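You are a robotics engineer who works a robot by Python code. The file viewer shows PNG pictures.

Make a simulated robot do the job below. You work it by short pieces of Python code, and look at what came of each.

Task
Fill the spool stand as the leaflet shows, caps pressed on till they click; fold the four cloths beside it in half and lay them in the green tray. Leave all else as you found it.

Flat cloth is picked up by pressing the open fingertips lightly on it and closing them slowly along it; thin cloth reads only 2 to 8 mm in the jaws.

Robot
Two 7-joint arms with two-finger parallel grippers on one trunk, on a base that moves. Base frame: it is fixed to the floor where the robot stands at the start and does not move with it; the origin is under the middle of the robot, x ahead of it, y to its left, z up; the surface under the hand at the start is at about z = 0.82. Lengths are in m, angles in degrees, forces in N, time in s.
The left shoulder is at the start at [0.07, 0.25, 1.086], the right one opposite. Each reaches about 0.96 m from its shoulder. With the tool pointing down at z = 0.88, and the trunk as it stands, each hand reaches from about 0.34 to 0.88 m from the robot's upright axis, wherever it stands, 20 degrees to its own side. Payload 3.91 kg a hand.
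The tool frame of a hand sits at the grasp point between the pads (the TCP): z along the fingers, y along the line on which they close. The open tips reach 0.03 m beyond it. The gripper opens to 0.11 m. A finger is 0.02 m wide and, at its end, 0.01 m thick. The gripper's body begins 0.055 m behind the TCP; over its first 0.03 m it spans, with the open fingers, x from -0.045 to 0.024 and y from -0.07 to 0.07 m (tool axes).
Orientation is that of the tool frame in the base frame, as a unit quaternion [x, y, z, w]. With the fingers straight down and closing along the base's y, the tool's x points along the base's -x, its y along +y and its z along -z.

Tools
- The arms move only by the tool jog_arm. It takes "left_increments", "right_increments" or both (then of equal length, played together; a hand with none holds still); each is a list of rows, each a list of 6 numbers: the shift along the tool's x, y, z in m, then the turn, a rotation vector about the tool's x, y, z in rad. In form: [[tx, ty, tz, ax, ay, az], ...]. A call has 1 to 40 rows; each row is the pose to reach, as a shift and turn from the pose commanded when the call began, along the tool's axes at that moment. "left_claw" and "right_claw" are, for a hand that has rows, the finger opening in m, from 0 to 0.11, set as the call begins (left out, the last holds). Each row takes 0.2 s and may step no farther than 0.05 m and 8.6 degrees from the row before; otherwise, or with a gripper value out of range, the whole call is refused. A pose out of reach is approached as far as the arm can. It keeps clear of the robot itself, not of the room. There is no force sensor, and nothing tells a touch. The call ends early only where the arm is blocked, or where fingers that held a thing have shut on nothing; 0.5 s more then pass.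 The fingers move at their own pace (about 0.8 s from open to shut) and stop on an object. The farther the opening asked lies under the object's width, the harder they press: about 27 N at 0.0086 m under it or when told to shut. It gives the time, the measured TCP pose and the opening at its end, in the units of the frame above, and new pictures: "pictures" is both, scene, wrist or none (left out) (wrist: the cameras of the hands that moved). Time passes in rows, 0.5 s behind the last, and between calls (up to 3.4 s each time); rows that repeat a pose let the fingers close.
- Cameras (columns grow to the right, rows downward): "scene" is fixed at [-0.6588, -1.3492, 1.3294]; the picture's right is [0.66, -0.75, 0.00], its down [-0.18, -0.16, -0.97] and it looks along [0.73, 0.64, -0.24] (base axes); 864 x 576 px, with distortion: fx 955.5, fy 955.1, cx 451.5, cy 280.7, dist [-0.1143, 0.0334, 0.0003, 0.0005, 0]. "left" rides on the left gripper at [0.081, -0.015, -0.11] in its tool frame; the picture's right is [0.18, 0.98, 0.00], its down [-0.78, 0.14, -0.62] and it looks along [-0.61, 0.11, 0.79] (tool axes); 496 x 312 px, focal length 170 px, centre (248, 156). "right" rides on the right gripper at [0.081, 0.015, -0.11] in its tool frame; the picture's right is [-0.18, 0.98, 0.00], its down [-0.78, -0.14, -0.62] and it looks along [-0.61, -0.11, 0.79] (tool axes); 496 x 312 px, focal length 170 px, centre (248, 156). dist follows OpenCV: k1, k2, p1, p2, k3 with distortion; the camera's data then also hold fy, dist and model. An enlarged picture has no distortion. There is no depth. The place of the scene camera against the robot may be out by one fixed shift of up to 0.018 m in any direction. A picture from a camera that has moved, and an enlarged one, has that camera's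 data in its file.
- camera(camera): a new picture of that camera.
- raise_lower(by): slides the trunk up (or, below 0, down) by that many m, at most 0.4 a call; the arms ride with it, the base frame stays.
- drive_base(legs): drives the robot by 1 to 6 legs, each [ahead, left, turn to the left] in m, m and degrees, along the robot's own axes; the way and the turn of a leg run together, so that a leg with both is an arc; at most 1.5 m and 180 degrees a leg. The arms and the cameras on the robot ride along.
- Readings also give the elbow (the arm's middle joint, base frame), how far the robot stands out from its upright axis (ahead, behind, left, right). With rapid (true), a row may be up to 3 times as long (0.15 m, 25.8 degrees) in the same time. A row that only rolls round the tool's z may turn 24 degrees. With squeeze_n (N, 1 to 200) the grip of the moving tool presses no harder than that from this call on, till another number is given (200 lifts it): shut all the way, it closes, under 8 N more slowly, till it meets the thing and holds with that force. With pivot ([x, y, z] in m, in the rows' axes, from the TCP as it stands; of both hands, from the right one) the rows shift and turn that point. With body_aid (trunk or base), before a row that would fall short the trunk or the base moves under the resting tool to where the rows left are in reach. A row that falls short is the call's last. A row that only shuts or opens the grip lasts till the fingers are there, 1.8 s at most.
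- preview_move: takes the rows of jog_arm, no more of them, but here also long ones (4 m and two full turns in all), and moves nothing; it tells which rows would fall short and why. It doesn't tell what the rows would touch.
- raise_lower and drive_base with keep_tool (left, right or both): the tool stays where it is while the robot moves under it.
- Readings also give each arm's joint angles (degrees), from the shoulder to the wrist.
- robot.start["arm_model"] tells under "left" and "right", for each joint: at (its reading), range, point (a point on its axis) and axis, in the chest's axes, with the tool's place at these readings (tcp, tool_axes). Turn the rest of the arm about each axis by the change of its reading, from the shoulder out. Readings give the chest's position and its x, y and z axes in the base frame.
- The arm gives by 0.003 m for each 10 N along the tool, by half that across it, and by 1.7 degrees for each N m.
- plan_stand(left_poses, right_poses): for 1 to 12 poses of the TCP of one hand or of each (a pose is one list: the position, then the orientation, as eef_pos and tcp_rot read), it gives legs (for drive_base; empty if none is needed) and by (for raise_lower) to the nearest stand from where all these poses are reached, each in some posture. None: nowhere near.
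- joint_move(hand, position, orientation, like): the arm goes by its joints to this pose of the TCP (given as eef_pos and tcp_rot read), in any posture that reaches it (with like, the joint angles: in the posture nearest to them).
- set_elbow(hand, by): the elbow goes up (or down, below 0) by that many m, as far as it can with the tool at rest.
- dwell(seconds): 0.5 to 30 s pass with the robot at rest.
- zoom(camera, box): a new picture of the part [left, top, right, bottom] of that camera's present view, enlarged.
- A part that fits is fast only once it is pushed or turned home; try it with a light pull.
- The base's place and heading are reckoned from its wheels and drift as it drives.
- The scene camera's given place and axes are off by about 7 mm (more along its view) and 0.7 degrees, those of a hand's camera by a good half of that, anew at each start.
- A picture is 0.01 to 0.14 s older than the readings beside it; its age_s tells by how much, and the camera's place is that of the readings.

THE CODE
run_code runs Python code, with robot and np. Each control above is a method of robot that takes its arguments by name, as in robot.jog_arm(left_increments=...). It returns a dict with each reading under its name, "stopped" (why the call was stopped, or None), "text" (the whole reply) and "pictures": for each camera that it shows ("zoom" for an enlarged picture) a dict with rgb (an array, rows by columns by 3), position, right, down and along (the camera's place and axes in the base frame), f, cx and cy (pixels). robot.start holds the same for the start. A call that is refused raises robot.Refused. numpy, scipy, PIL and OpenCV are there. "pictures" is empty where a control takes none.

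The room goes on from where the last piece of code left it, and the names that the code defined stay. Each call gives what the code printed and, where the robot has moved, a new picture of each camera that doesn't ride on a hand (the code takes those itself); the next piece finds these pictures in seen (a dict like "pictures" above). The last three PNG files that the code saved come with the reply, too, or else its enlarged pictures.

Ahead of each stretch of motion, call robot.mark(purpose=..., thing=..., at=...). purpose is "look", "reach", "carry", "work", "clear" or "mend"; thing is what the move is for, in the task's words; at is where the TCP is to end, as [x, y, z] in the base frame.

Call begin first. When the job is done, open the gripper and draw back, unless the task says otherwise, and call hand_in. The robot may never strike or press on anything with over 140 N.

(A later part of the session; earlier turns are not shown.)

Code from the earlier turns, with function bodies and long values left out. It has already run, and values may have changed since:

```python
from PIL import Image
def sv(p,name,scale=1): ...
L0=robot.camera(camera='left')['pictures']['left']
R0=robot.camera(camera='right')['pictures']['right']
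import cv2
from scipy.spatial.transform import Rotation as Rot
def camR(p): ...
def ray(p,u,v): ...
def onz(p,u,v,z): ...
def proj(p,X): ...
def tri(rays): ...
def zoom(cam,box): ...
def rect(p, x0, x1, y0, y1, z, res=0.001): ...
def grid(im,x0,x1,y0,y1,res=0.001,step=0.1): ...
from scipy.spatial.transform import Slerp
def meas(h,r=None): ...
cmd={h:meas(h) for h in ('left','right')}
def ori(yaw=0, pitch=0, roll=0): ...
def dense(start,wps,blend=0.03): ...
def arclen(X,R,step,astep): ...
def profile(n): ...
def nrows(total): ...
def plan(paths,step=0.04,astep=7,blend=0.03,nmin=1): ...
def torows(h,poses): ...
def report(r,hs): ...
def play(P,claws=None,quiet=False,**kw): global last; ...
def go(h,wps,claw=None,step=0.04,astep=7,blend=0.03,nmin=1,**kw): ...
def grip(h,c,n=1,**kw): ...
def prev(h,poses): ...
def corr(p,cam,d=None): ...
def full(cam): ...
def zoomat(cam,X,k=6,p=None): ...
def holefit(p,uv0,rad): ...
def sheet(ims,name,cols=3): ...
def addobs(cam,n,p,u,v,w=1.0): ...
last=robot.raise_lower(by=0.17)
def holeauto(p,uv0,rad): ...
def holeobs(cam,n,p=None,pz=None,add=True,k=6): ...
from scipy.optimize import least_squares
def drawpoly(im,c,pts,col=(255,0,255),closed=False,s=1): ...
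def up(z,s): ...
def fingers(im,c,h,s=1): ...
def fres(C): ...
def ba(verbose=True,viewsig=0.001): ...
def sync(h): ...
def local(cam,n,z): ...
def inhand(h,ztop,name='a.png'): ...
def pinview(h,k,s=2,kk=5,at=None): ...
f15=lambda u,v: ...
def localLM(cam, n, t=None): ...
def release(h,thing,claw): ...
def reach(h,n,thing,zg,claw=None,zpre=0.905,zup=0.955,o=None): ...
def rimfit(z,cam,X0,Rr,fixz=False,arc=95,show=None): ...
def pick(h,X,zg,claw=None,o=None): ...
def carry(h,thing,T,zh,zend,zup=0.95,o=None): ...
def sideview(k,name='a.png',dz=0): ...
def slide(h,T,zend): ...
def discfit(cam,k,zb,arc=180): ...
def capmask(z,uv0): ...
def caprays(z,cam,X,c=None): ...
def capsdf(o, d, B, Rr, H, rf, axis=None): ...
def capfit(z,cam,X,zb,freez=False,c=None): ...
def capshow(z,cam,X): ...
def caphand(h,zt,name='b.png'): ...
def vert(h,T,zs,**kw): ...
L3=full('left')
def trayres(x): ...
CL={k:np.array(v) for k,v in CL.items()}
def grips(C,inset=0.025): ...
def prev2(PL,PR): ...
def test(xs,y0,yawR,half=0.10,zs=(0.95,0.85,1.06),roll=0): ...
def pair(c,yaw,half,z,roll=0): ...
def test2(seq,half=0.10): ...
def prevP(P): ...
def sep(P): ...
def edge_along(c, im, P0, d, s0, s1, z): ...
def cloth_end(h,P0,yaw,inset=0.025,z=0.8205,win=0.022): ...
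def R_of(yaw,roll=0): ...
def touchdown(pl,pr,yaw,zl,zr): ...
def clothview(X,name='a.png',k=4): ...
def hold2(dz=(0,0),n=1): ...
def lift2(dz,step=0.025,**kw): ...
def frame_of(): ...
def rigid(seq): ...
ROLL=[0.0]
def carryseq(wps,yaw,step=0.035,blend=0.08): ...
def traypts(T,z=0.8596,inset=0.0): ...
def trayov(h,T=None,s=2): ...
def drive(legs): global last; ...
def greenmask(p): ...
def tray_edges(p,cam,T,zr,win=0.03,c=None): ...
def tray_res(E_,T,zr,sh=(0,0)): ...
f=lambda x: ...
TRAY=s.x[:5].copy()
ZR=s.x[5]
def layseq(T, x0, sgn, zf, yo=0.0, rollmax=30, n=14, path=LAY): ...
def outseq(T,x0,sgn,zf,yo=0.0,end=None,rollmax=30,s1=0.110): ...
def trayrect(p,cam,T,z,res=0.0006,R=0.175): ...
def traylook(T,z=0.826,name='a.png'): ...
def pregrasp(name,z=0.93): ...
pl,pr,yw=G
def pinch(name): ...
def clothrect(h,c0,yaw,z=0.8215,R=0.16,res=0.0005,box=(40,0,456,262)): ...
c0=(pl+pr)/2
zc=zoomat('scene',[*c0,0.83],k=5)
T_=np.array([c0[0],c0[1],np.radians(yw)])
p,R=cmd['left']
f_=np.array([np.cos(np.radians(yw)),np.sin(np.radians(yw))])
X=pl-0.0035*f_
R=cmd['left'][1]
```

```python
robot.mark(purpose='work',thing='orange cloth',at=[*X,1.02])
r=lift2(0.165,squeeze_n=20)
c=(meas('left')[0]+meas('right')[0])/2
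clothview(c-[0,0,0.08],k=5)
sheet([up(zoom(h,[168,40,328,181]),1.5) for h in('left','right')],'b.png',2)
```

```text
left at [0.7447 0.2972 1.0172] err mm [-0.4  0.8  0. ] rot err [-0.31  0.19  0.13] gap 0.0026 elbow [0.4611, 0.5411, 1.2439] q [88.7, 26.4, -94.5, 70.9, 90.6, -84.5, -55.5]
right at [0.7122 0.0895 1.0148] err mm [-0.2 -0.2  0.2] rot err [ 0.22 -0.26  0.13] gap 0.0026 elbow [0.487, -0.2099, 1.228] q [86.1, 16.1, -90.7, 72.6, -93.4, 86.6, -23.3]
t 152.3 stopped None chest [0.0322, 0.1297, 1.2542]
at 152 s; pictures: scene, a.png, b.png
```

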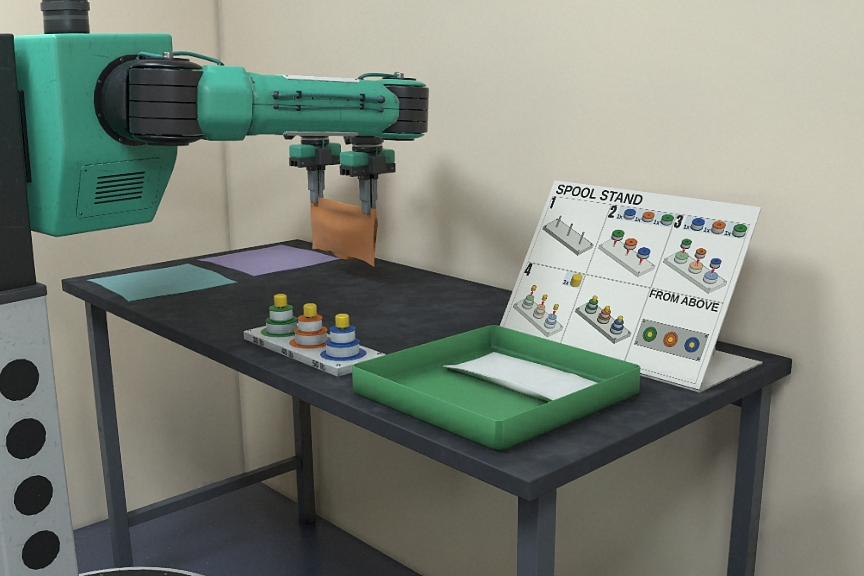

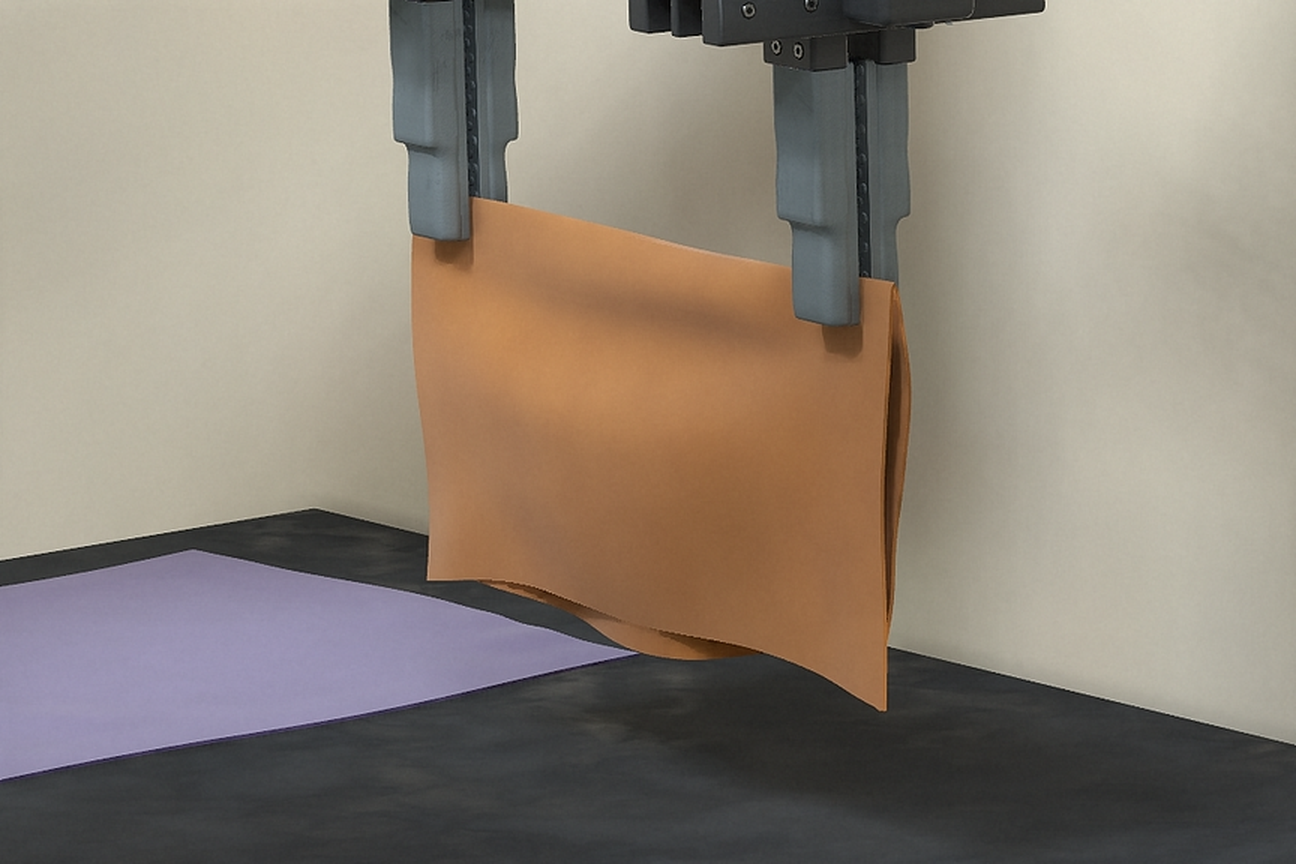

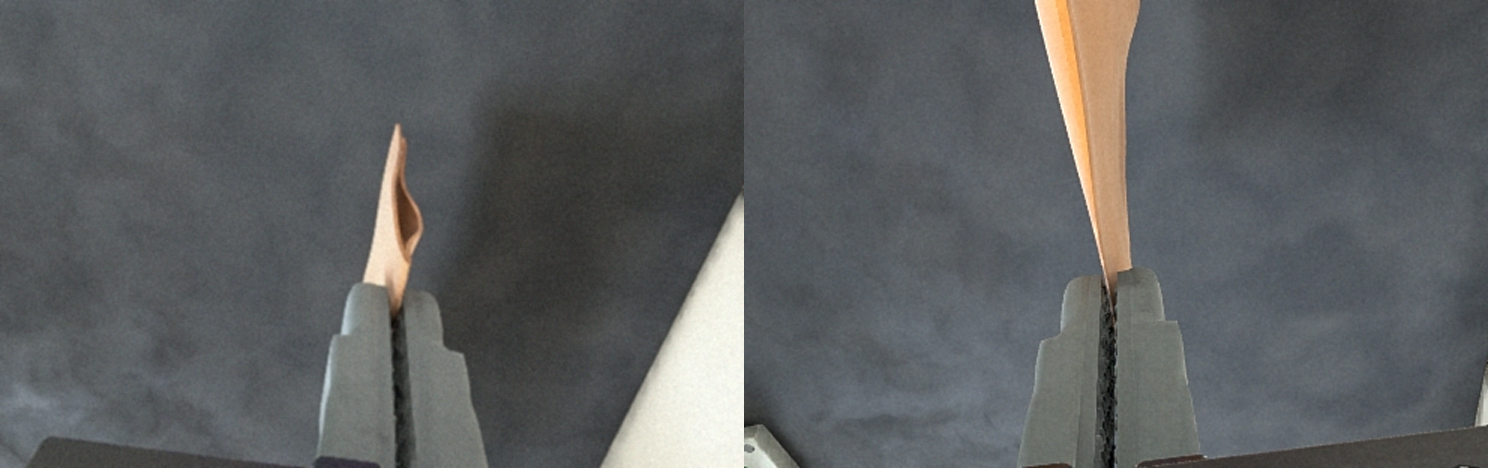

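```python
def basepose():
    ch=last['chest position']; return np.array([ch[0]-0.003,ch[1]])
def tocarry(name,rel,z,base):
    b=basepose(); P=rigid(carryseq([[b[0]+rel[0],b[1]+rel[1],z]],-5.9))
    if not prevP(P): return False
    robot.mark(purpose='carry',thing=name+' cloth',at=[0.39,-0.41,0.865])
    play(P); b=basepose(); hd=np.radians(last['robot x, y, heading'][2]); d=np.array(base)-b
    drive([[float(d[0]*np.cos(hd)+d[1]*np.sin(hd)),float(-d[0]*np.sin(hd)+d[1]*np.cos(hd)),0]])
    return True
def trayfit(T0):
    PH={h:zoom(h,[40,0,456,262]) for h in cmd}
    T=T0.copy()
    for win in(0.03,0.014):
        EH=sum([tray_edges(PH[h],h,T,ZR,win) for h in cmd],[])
        s=least_squares(lambda x:tray_res(EH,np.array([*x,0.3095,0.31]),ZR),T[:3],loss='soft_l1',f_scale=0.0007,x_scale=0.001); T[:3]=s.x
    print('tray',T,np.degrees(T[2]),np.bincount([e[0] for e in EH],minlength=4),np.median(np.abs(s.fun))*1000)
    ims=[]
    for h in PH:
        im=up(PH[h],2); drawpoly(im,corr(PH[h],h),traypts(T,ZR),closed=True,s=2); ims.append(im)
    sheet(ims,'b.png',1); return T
if tocarry('orange',(0.48,-0.18),1.075,(-0.15,-0.32)):
    TN=trayfit(TRAY)
    z=zoomat('scene',meas('left')[0]*0.5+meas('right')[0]*0.5-[0,0,0.06],k=3.5); im=up(z,1.5)
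    for h in cmd: fingers(im,corr(z,'scene'),h,1.5)
    Image.fromarray(im).save('a.png')
```

```text
every row is in reach
left at [0.5187 0.0531 1.0771] err mm [-1.3 -0.7  0.8] rot err [-0.15  0.17 -0.27] gap 0.0026 elbow [0.4918, 0.4251, 1.2771] q [92.9, 9.2, -91.4, 99.2, 92.6, -88.4, -7.4]
right at [ 0.4974 -0.156   1.0726] err mm [-1.  -1.6 -1.1] rot err [ 0.23 -0.26  0.05] gap 0.0026 elbow [0.2951, -0.4689, 1.2592] q [90.5, 63.5, -89.2, 124.2, -89.5, 90.6, -22.2]
t 155.3 stopped None chest [0.0307, 0.1272, 1.257]
base [-0.1537, -0.3159, 0.3]
left at [ 0.3388 -0.3907  1.077 ] err mm [-1.3 -0.7  0.8] rot err [-0.15  0.17 -0.27] gap 0.0026 elbow [0.3121, -0.019, 1.2772] q [92.9, 9.3, -91.3, 99.3, 92.6, -88.3, -7.4]
right at [ 0.3174 -0.5997  1.0731] err mm [-1.  -1.6 -1.1] rot err [ 0.23 -0.26  0.05] gap 0.0026 elbow [0.1139, -0.9139, 1.2589] q [90.5, 63.5, -89.2, 124.1, -89.3, 90.4, -22.3]
t 158.5 stopped None chest [-0.149, -0.3161, 1.257]
tray [ 0.3874 -0.5091 -0.1005  0.3095  0.3102] -5.755862987917725 [36 41 26 34] 0.9740268429604876
at 159 s; pictures: scene, b.png, a.png
```

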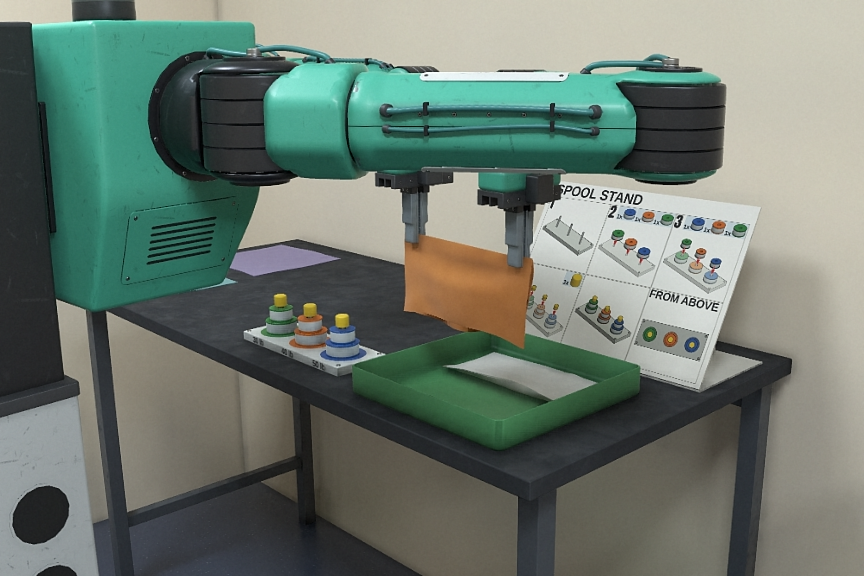

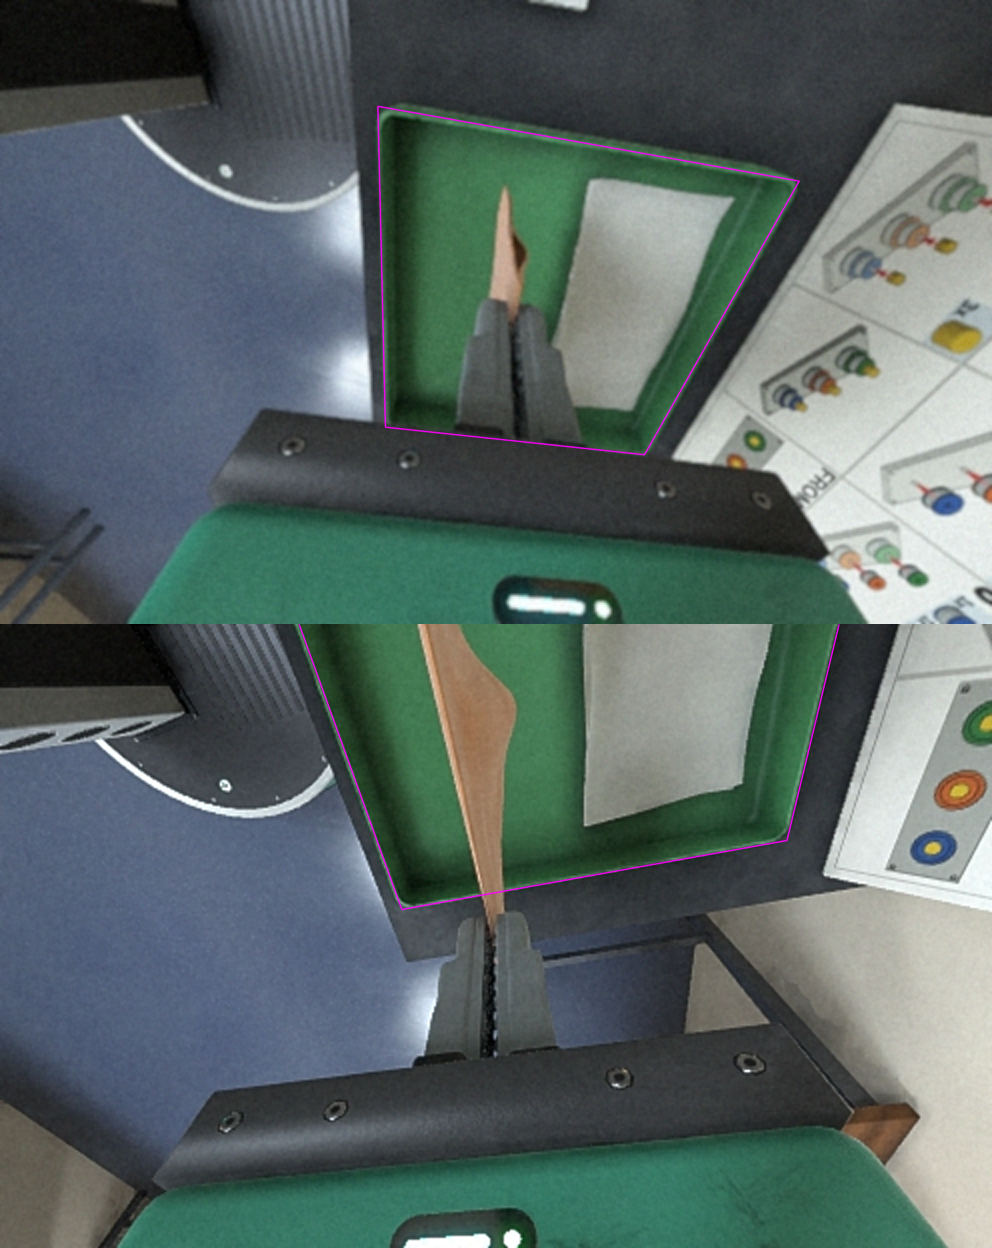

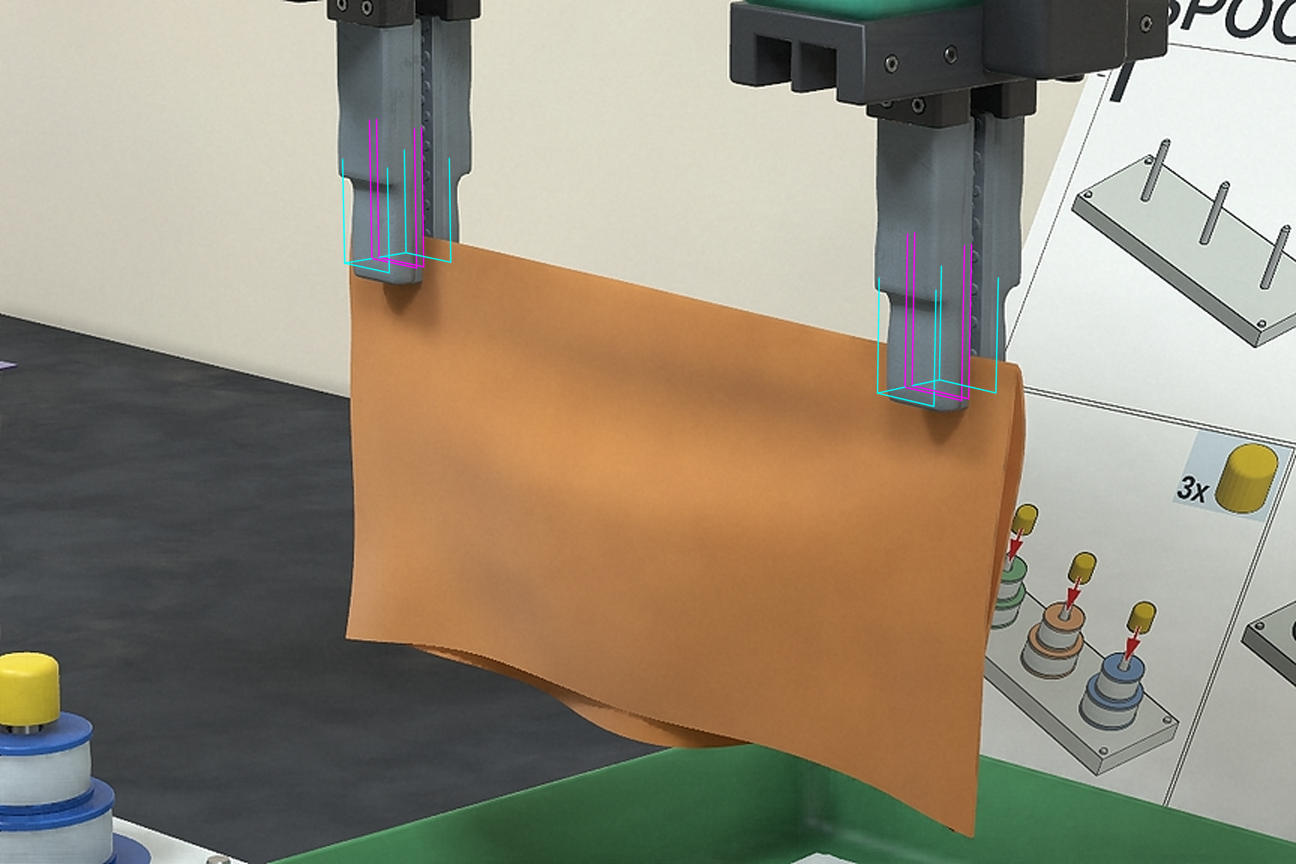

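```python
pz=zoom('right',[160,0,320,101]); pz2=zoom('left',[200,40,320,160])
sheet([up(pz,2),up(pz2,2)],'a.png',1)
c0,y0=frame_of(); ax=np.array([np.cos(np.radians(y0)),np.sin(np.radians(y0))]); ay=np.array([-ax[1],ax[0]])
pr_=meas('right')[0]; cc=corr(pz,'right')
im=np.asarray(pz['rgb']).astype(float); m=(im[...,0]>im[...,2]+35)&(im[...,0]>im[...,1]+10)
for v in range(5,300,20):
    xs=np.nonzero(m[v])[0]
    if len(xs)>2:
        X=onz(cc,xs.max(),v,pr_[2]-0.03-0.114); print(v,np.round([(X[:2]-pr_[:2])@ax,(X[:2]-pr_[:2])@ay],4))
sv(zoomat('scene',c0-[0,0,0.13],k=6),'b.png',1.5)
```

```text
5 [-0.0015  0.0999]
25 [0.0004 0.094 ]
45 [0.0038 0.0877]
65 [0.01   0.0806]
85 [0.016  0.0734]
105 [0.0195 0.0663]
125 [0.0185 0.0599]
145 [0.015  0.0537]
165 [0.0114 0.0473]
185 [0.0092 0.0402]
205 [0.0075 0.0328]
225 [0.0056 0.0251]
245 [0.0037 0.017 ]
265 [0.0016 0.0086]
285 [-0.     -0.0003]
at 159 s; pictures: a.png, b.png
```

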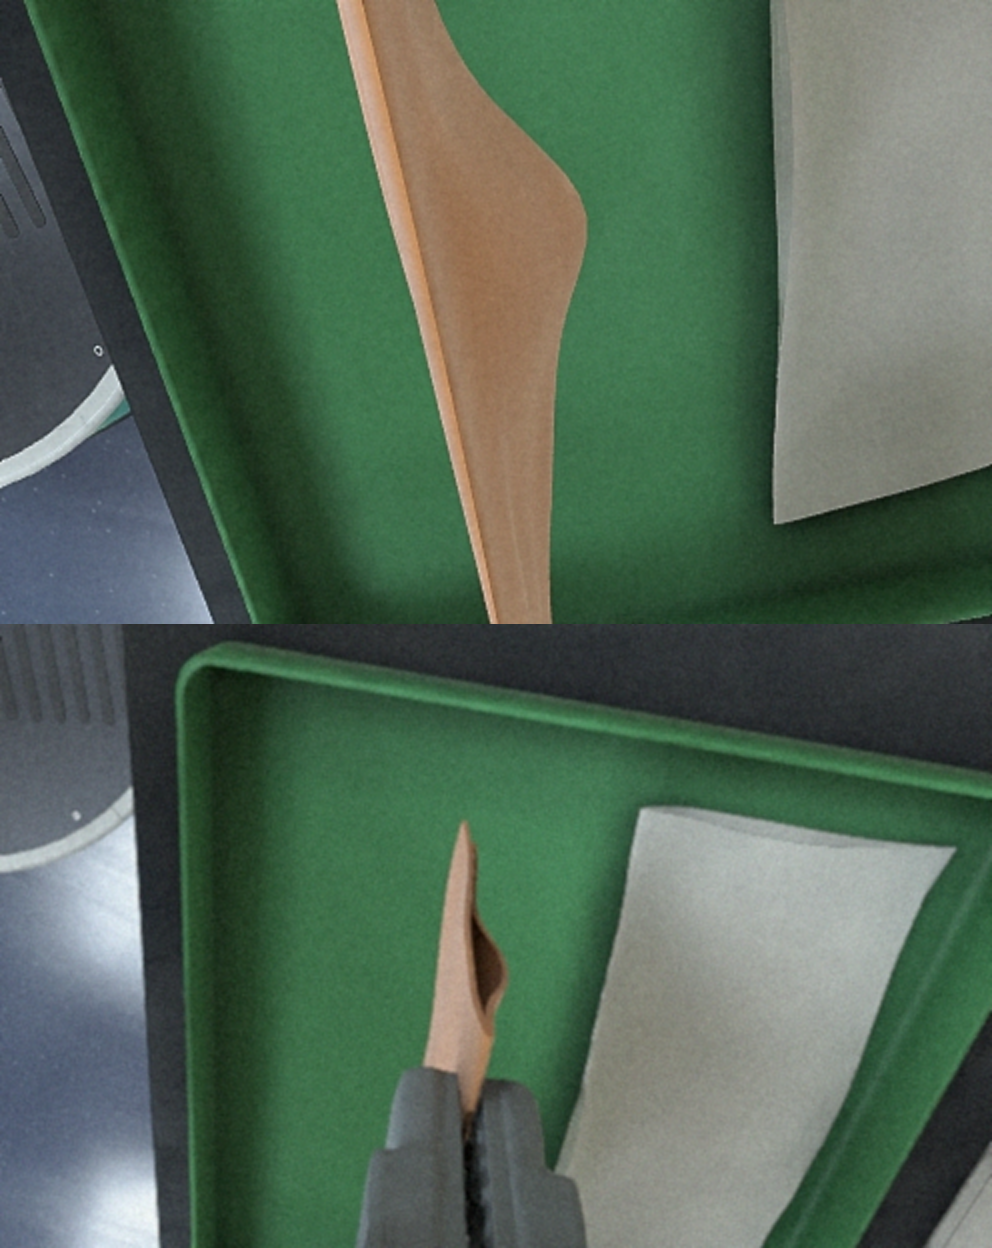

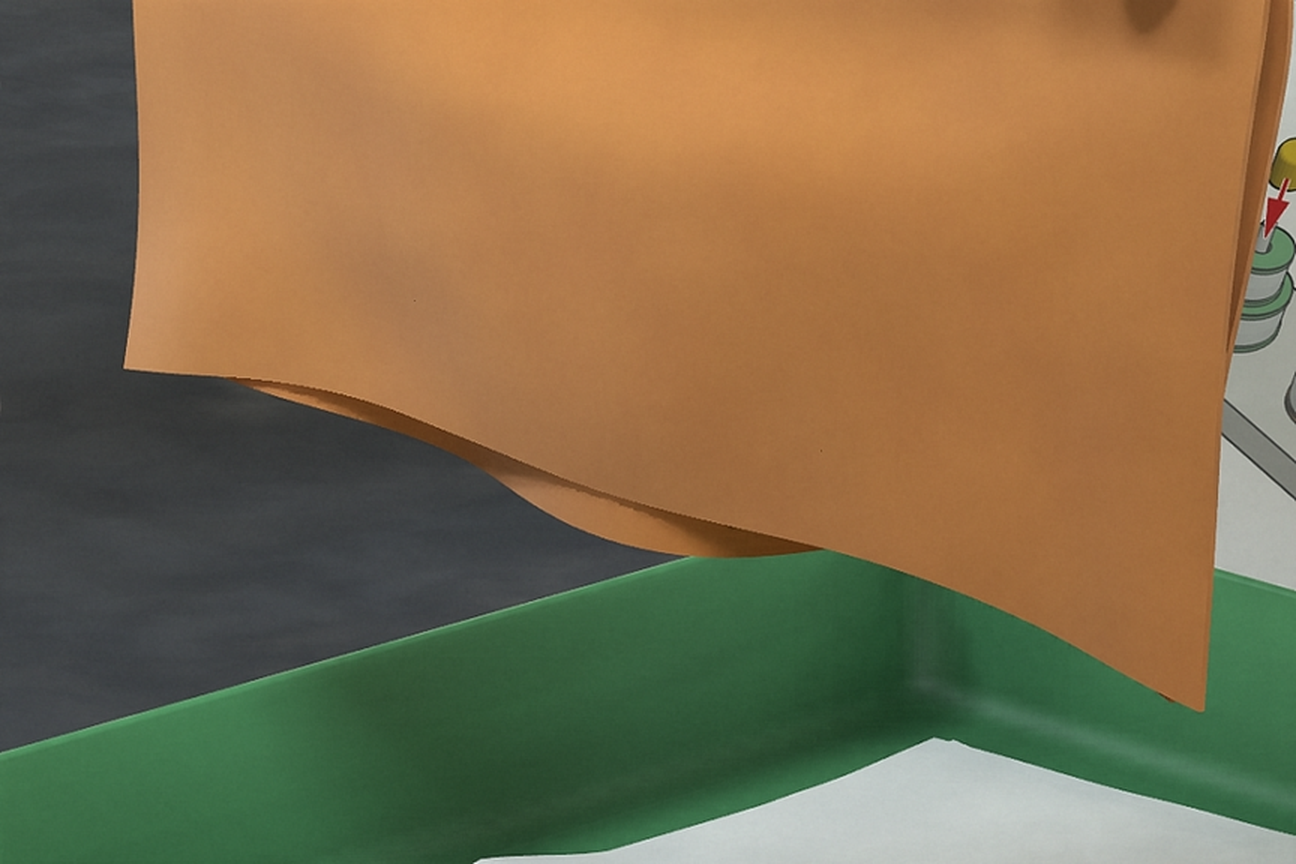

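```python
def outseq2(T,x0,zf,roll0,steps,s1=0.110,yo=0.0):
    ax=np.array([np.cos(T[2]),np.sin(T[2])]); ay=np.array([-ax[1],ax[0]]); yaw=np.degrees(T[2])
    def pose(s,h,roll):
        tip=np.array([*(T[:2]+ax*(x0-s)+ay*yo),zf+h]); r_=np.radians(-roll)
        return (tip+0.03*np.array([*(ax*np.sin(r_)),np.cos(r_)]),yaw,-roll)
    return [pose(s1+a,h,r_*roll0/24) for a,h,r_ in steps]
NEAR_OUT=[(0.003,0.015,23),(0.007,0.021,20),(0.012,0.03,16),(0.017,0.045,12),(0.02,0.07,8),(0.018,0.10,4),(0.010,0.13,1),(0.0,0.145,0)]
ZF=0.8215+0.003
seq=layseq(TN,0.005,-1,ZF,rollmax=24); P=rigid(seq+outseq2(TN,0.005,ZF,24,NEAR_OUT)); print(len(seq),len(P['left']))
ok=prevP(P)
print(cmd['left'][0]-meas('left')[0],cmd['right'][0]-meas('right')[0])
```

```text
24 32
every row is in reach
[ 0.0013  0.0007 -0.0008] [0.001  0.0016 0.0011]
at 159 s; pictures: scene
```

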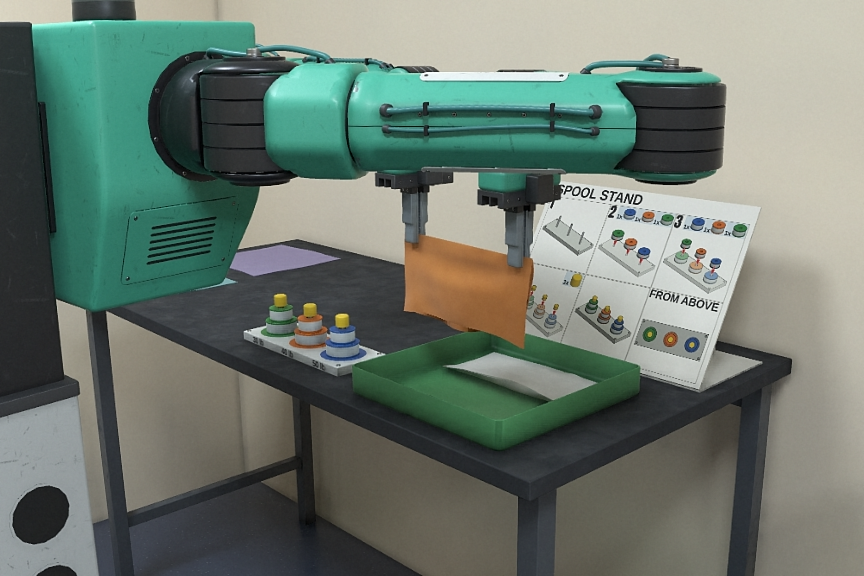

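```python
robot.mark(purpose='carry',thing='orange cloth',at=list(P['left'][len(seq)-1][0]))
r=play({h:P[h][:len(seq)] for h in P}); ROLL[0]=-24
Pout={h:P[h][len(seq):] for h in P}
clothview([0.33,-0.50,0.86],k=3.5)
sheet([up(zoom(h,[128,30,368,181]),1.5) for h in('left','right')],'b.png',2)
```

```text
left at [ 0.2786 -0.3946  0.8656] err mm [-2.3 -1.3  0.8] rot err [-0.09  0.31 -0.25] gap 0.0026 elbow [0.305, -0.052, 1.1658] q [77.9, 4.5, -114.0, 109.3, 45.6, -78.4, 19.9]
right at [ 0.2601 -0.6026  0.8621] err mm [-0.6 -1.2 -0.9] rot err [ 0.23 -0.27  0.16] gap 0.0026 elbow [0.074, -0.9239, 1.171] q [62.5, 66.3, -104.2, 133.0, -152.6, 68.1, 0.6]
t 165.4 stopped None chest [-0.1499, -0.3176, 1.2578]
at 165 s; pictures: scene, a.png, b.png
```

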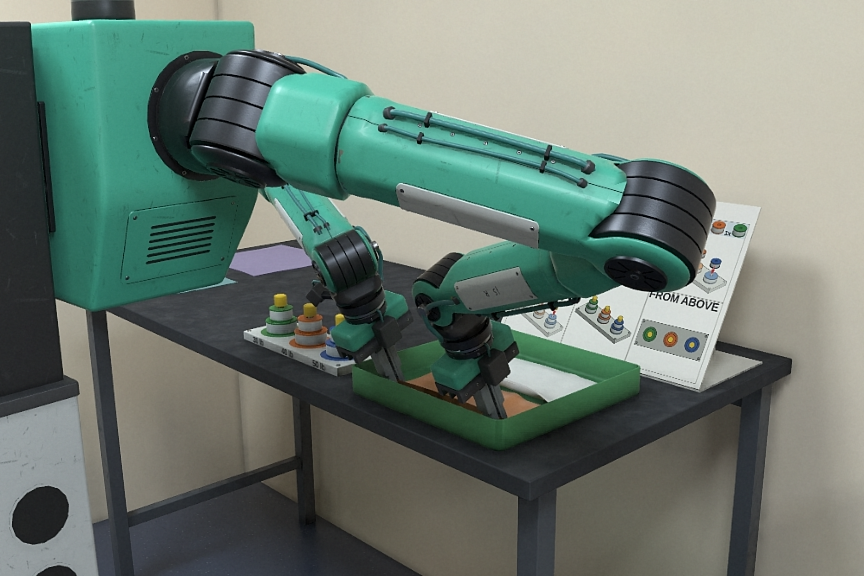

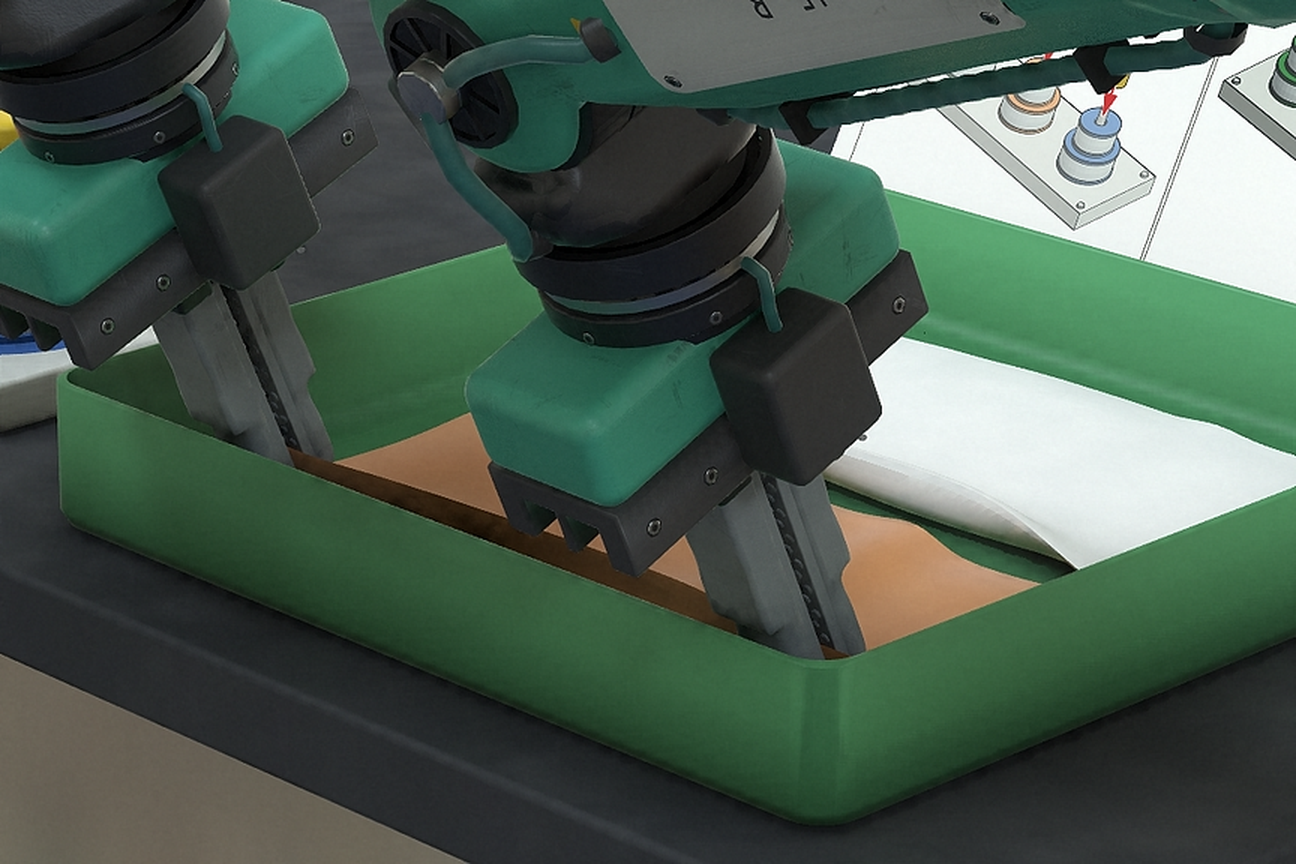

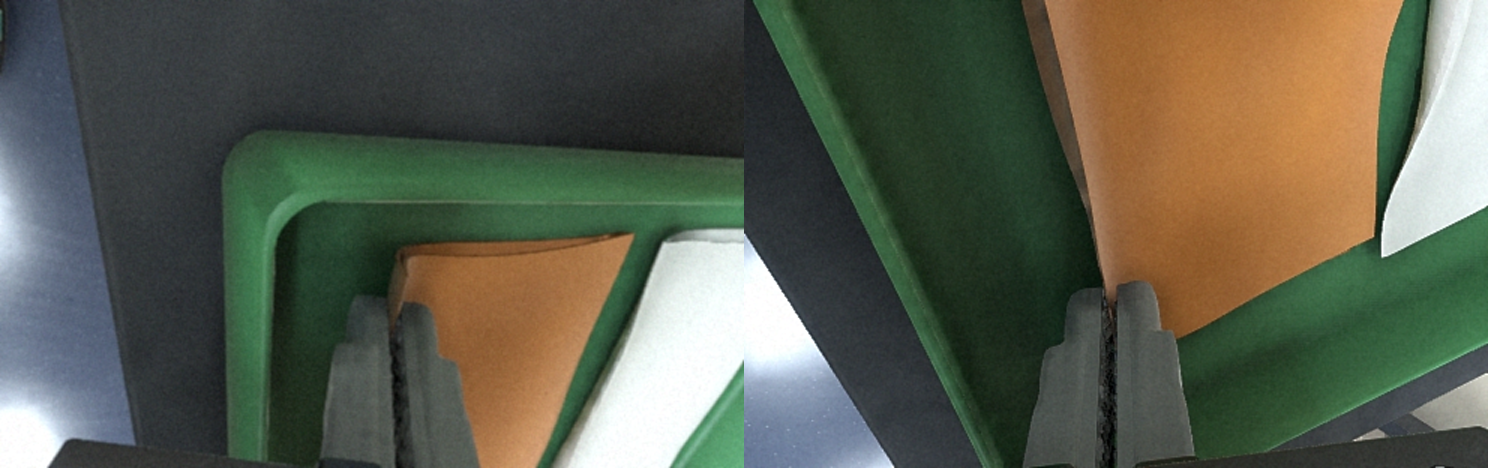

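```python
robot.mark(purpose='clear',thing='orange cloth',at=list(Pout['left'][-1][0]))
r=play(hold2(),{'left':0.016,'right':0.016},quiet=True)
r=play(Pout); ROLL[0]=0
traylook(TN)
clothview([0.36,-0.51,0.84],'b.png',k=3.5)
sheet([up(zoom(h,[188,10,448,173]),1.5) for h in('left','right')],'c.png',2)
```

```text
left at [ 0.2915 -0.3959  1.0015] err mm [-1.9 -1.4  1. ] rot err [ 0.17  0.15 -0.2 ] gap 0.0156 elbow [0.3129, -0.0259, 1.2319] q [86.7, 8.3, -96.3, 105.1, 84.9, -84.1, 0.0]
right at [ 0.2713 -0.605   0.9977] err mm [-1.1 -2.4 -0.8] rot err [ 0.55 -0.28 -0.13] gap 0.0156 elbow [0.0879, -0.9271, 1.233] q [82.2, 67.4, -93.5, 130.7, -99.4, 83.2, -19.1]
t 168.2 stopped None chest [-0.1498, -0.318, 1.2569]
at 168 s; pictures: scene, a.png, b.png, c.png
```

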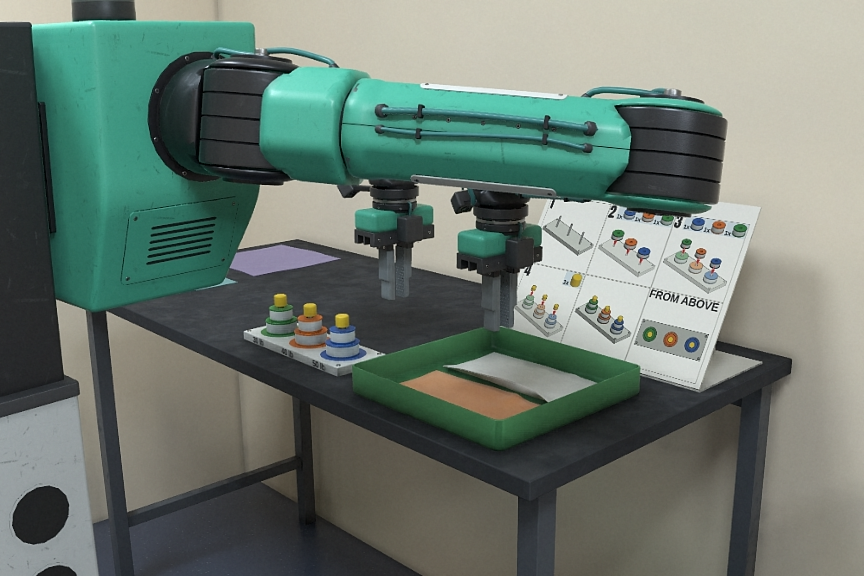

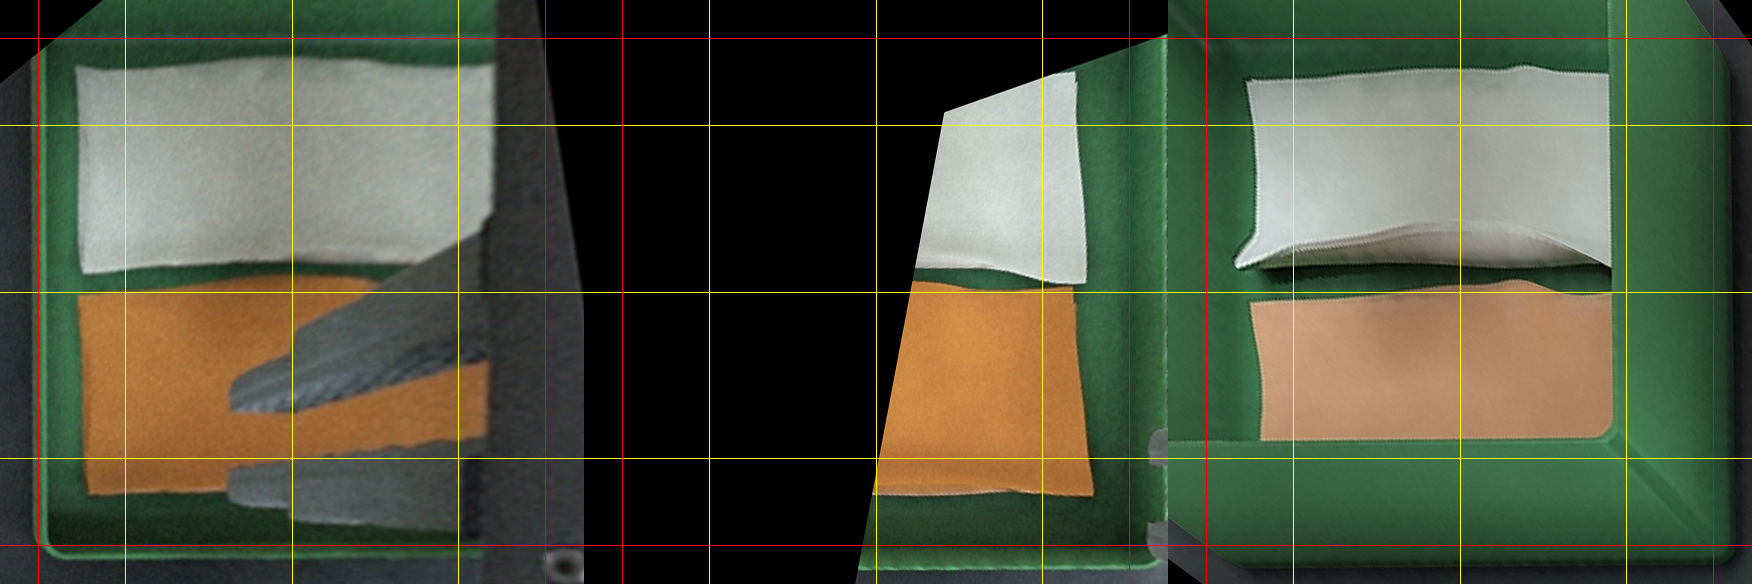

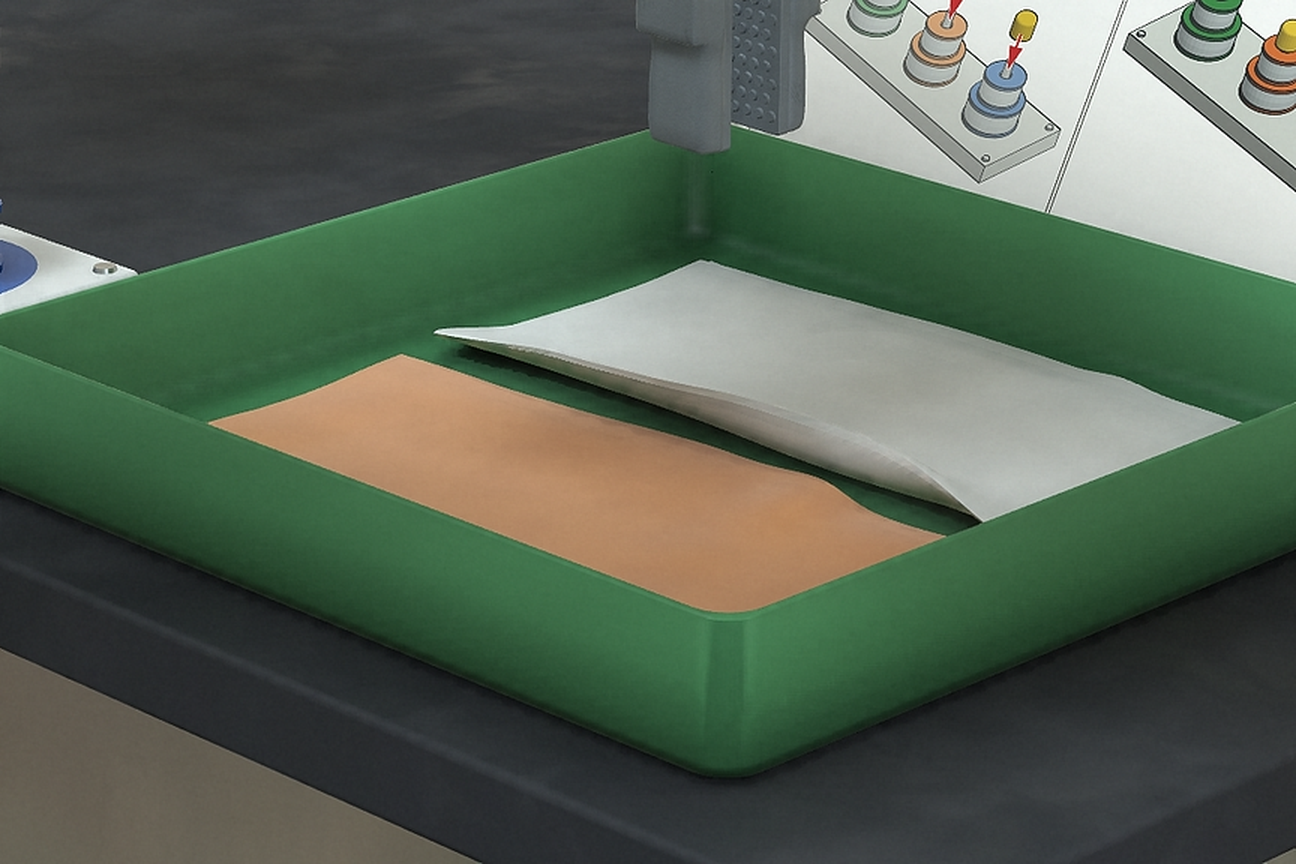

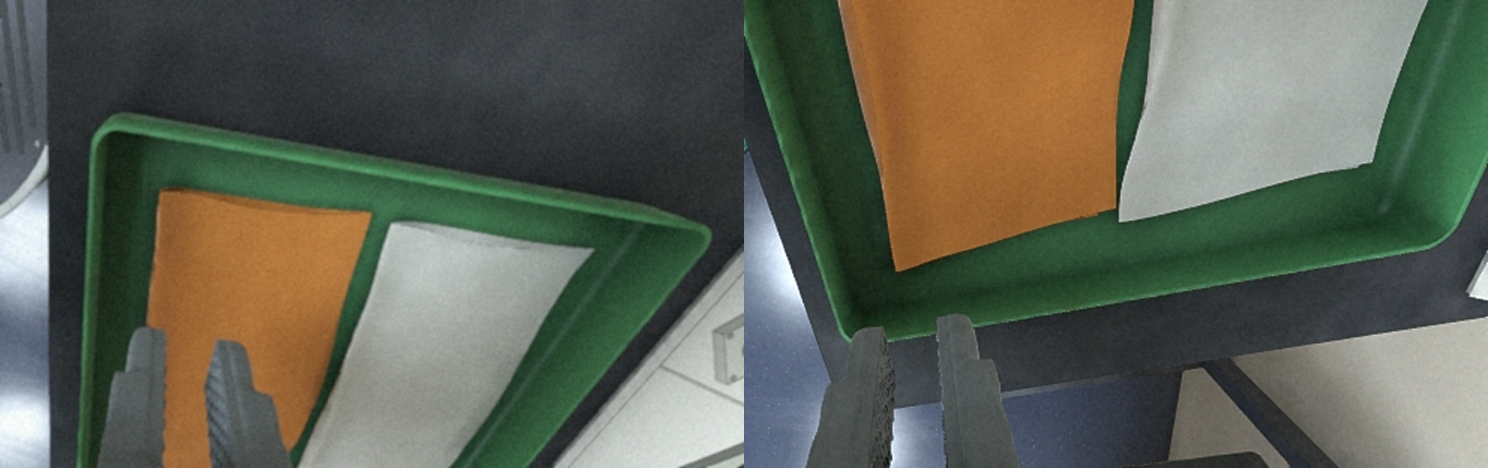

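```python
cL=corr(L3,'left'); print('wall foot',onz(cL,453,66,0),onz(cL,495,20,0))
l,r_,a=grips(CL['teal'])
robot.mark(purpose='reach',thing='teal cloth',at=[*l,0.852])
drive([[0.0,0.62,0]])
G=pregrasp('teal'); print(last['stands out'])
```

```text
wall foot [0.2454 1.0832 0.    ] [0.0394 1.103  0.    ]
base [-0.1537, 0.3115, -0.2]
left at [0.2912 0.2334 1.0011] err mm [-1.9 -1.4  1. ] rot err [ 0.17  0.15 -0.2 ] gap 0.0156 elbow [0.3131, 0.603, 1.2321] q [86.6, 8.4, -96.3, 105.1, 84.8, -84.1, 0.1]
right at [0.2703 0.0248 0.9976] err mm [-1.1 -2.4 -0.8] rot err [ 0.55 -0.28 -0.13] gap 0.0156 elbow [0.0859, -0.2981, 1.232] q [82.1, 67.4, -93.5, 130.7, -99.5, 83.2, -19.1]
t 172.1 stopped None chest [-0.1502, 0.3129, 1.257]
[0.208 0.207 0.207 0.206 0.205 0.204 0.204 0.203 0.202 0.201 0.201 0.201]
every row is in reach
left at [0.4659 0.6004 0.9311] err mm [-1.5 -2.4  1.1] rot err [-0.07  0.09  0.23] gap 0.0447 elbow [0.2, 0.8442, 1.221] q [84.1, 47.1, -100.7, 92.4, 85.1, -75.2, -51.9]
right at [0.4387 0.4023 0.9334] err mm [ 0.1 -1.9  3.4] rot err [ 0.55 -0.28 -0.02] gap 0.0447 elbow [0.3071, 0.0531, 1.172] q [78.4, 4.4, -93.2, 76.5, -100.7, 82.7, -8.6]
t 175.7 stopped None chest [-0.149, 0.3154, 1.2535]
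left far 0.1326 near 0.1171 side 0.0282 [0.4674 0.6028] -> [0.4755 0.6048]
right far 0.1290 near 0.1194 side 0.0288 [0.4386 0.4042] -> [0.4428 0.3998]
0.20762006328408228 -9.070110924381297
[0.68, 0.29, 0.61, 0.32]
at 176 s; pictures: scene, a.png
```

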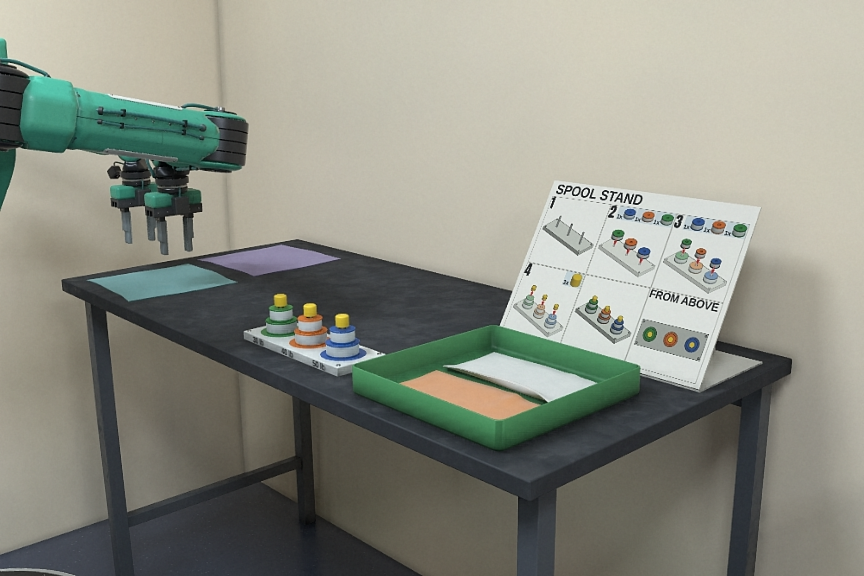

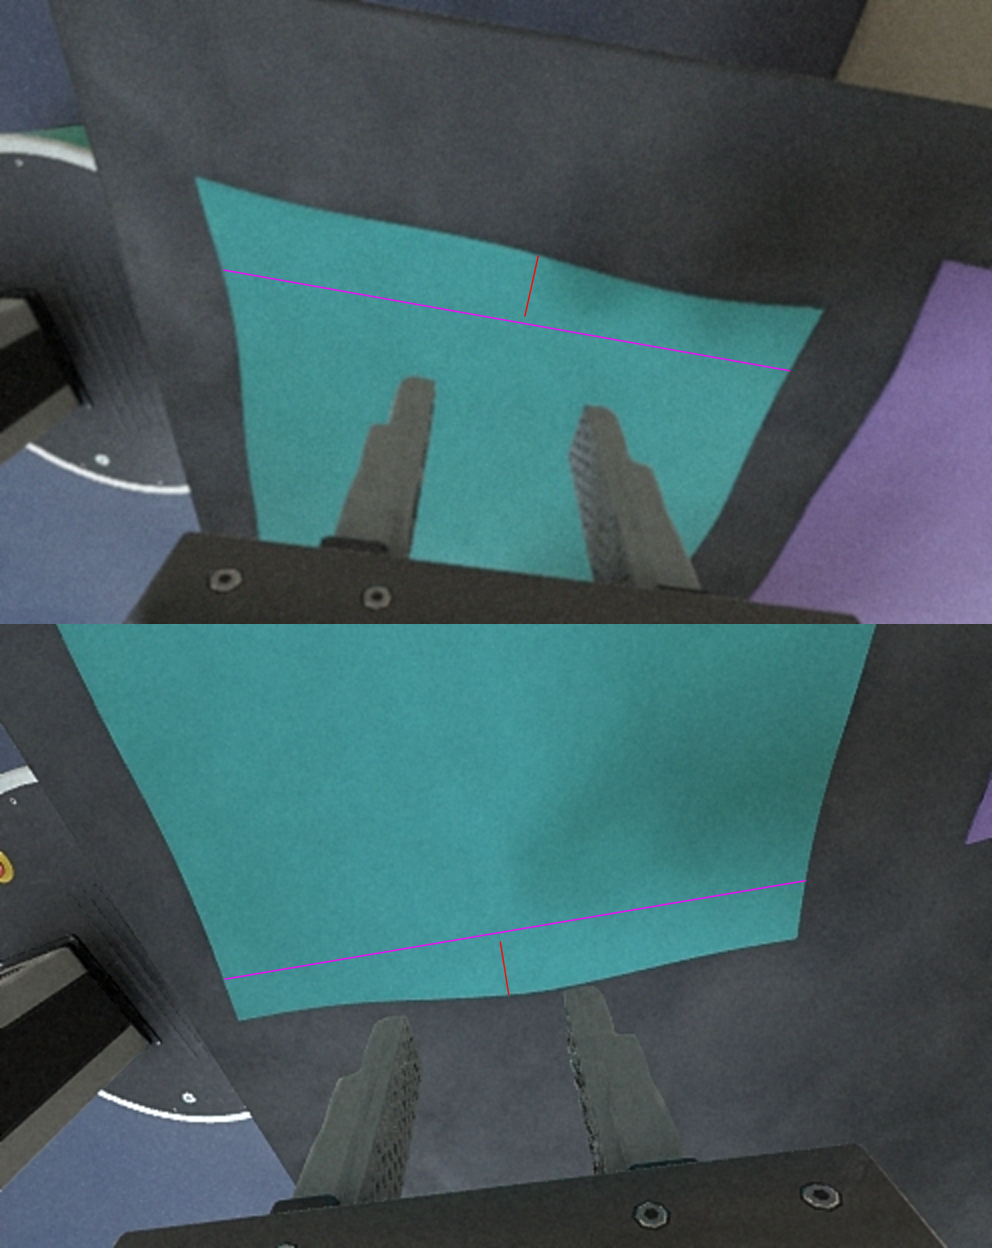

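```python
def tcp_from_cam(h,ref,refpose):
    p=full(h); R=Rot.from_matrix(camR(p).T)*Rot.from_matrix(camR(ref).T).inv()
    return np.array(p['position'])+R.apply(refpose[0]-np.array(ref['position'])),R*refpose[1]
REF={'left':(L0,meas('left',robot.start)),'right':(R0,meas('right',robot.start))}
for h in cmd:
    p,R=tcp_from_cam(h,*REF[h]); print(h,p,meas(h)[0],np.degrees((R*meas(h)[1].inv()).as_rotvec()))
def touchdown(pl,pr,yaw,zl,zr,claw=0.052):
    P={}
    for h,X,ze in(('left',pl,zl),('right',pr,zr)):
        p0,R0_=cmd[h]; X=np.array(X)
        zs=[p0[2]+(ze+0.012-p0[2])*s for s in(0.25,0.6,0.85,1)]+[ze+0.006,ze+0.002,ze]
        w=[0.4,0.8,1,1,1,1,1]; sl=Slerp([0,1],Rot.concatenate([R0_,R_of(yaw)]))
        P[h]=[(np.array([*(p0[:2]+(X-p0[:2])*k),z]),sl(k)) for z,k in zip(zs,w)]
    return play(P,{'left':claw,'right':claw})
```

```text
left [0.4661 0.6004 0.931 ] [0.4659 0.6004 0.9311] [ 0.1344  0.1136 -0.1544]
right [0.4389 0.403  0.9334] [0.4387 0.4023 0.9334] [ 0.0649 -0.033  -0.046 ]
at 176 s; pictures: none, as the robot has not moved
```

```python
sync('left'); sync('right')
pl,pr,yw=G
r=touchdown(pl,pr,yw,0.8515,0.8492)
```

```text
left at [0.4754 0.605  0.8544] err mm [-0.1  0.2  2.9] rot err [ 0.31 -0.19 -0.17] gap 0.0515 elbow [0.21, 0.8262, 1.1861] q [77.5, 43.7, -102.5, 85.0, 81.7, -68.2, -55.2]
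right at [0.4428 0.3992 0.8514] err mm [-0.  -0.6  2.2] rot err [ 0.01  0.16 -0.26] gap 0.0515 elbow [0.2959, 0.0681, 1.1319] q [72.3, 2.3, -96.9, 69.2, -104.3, 76.8, -11.0]
t 177.3 stopped None chest [-0.1503, 0.3152, 1.2558]
at 177 s; pictures: scene
```

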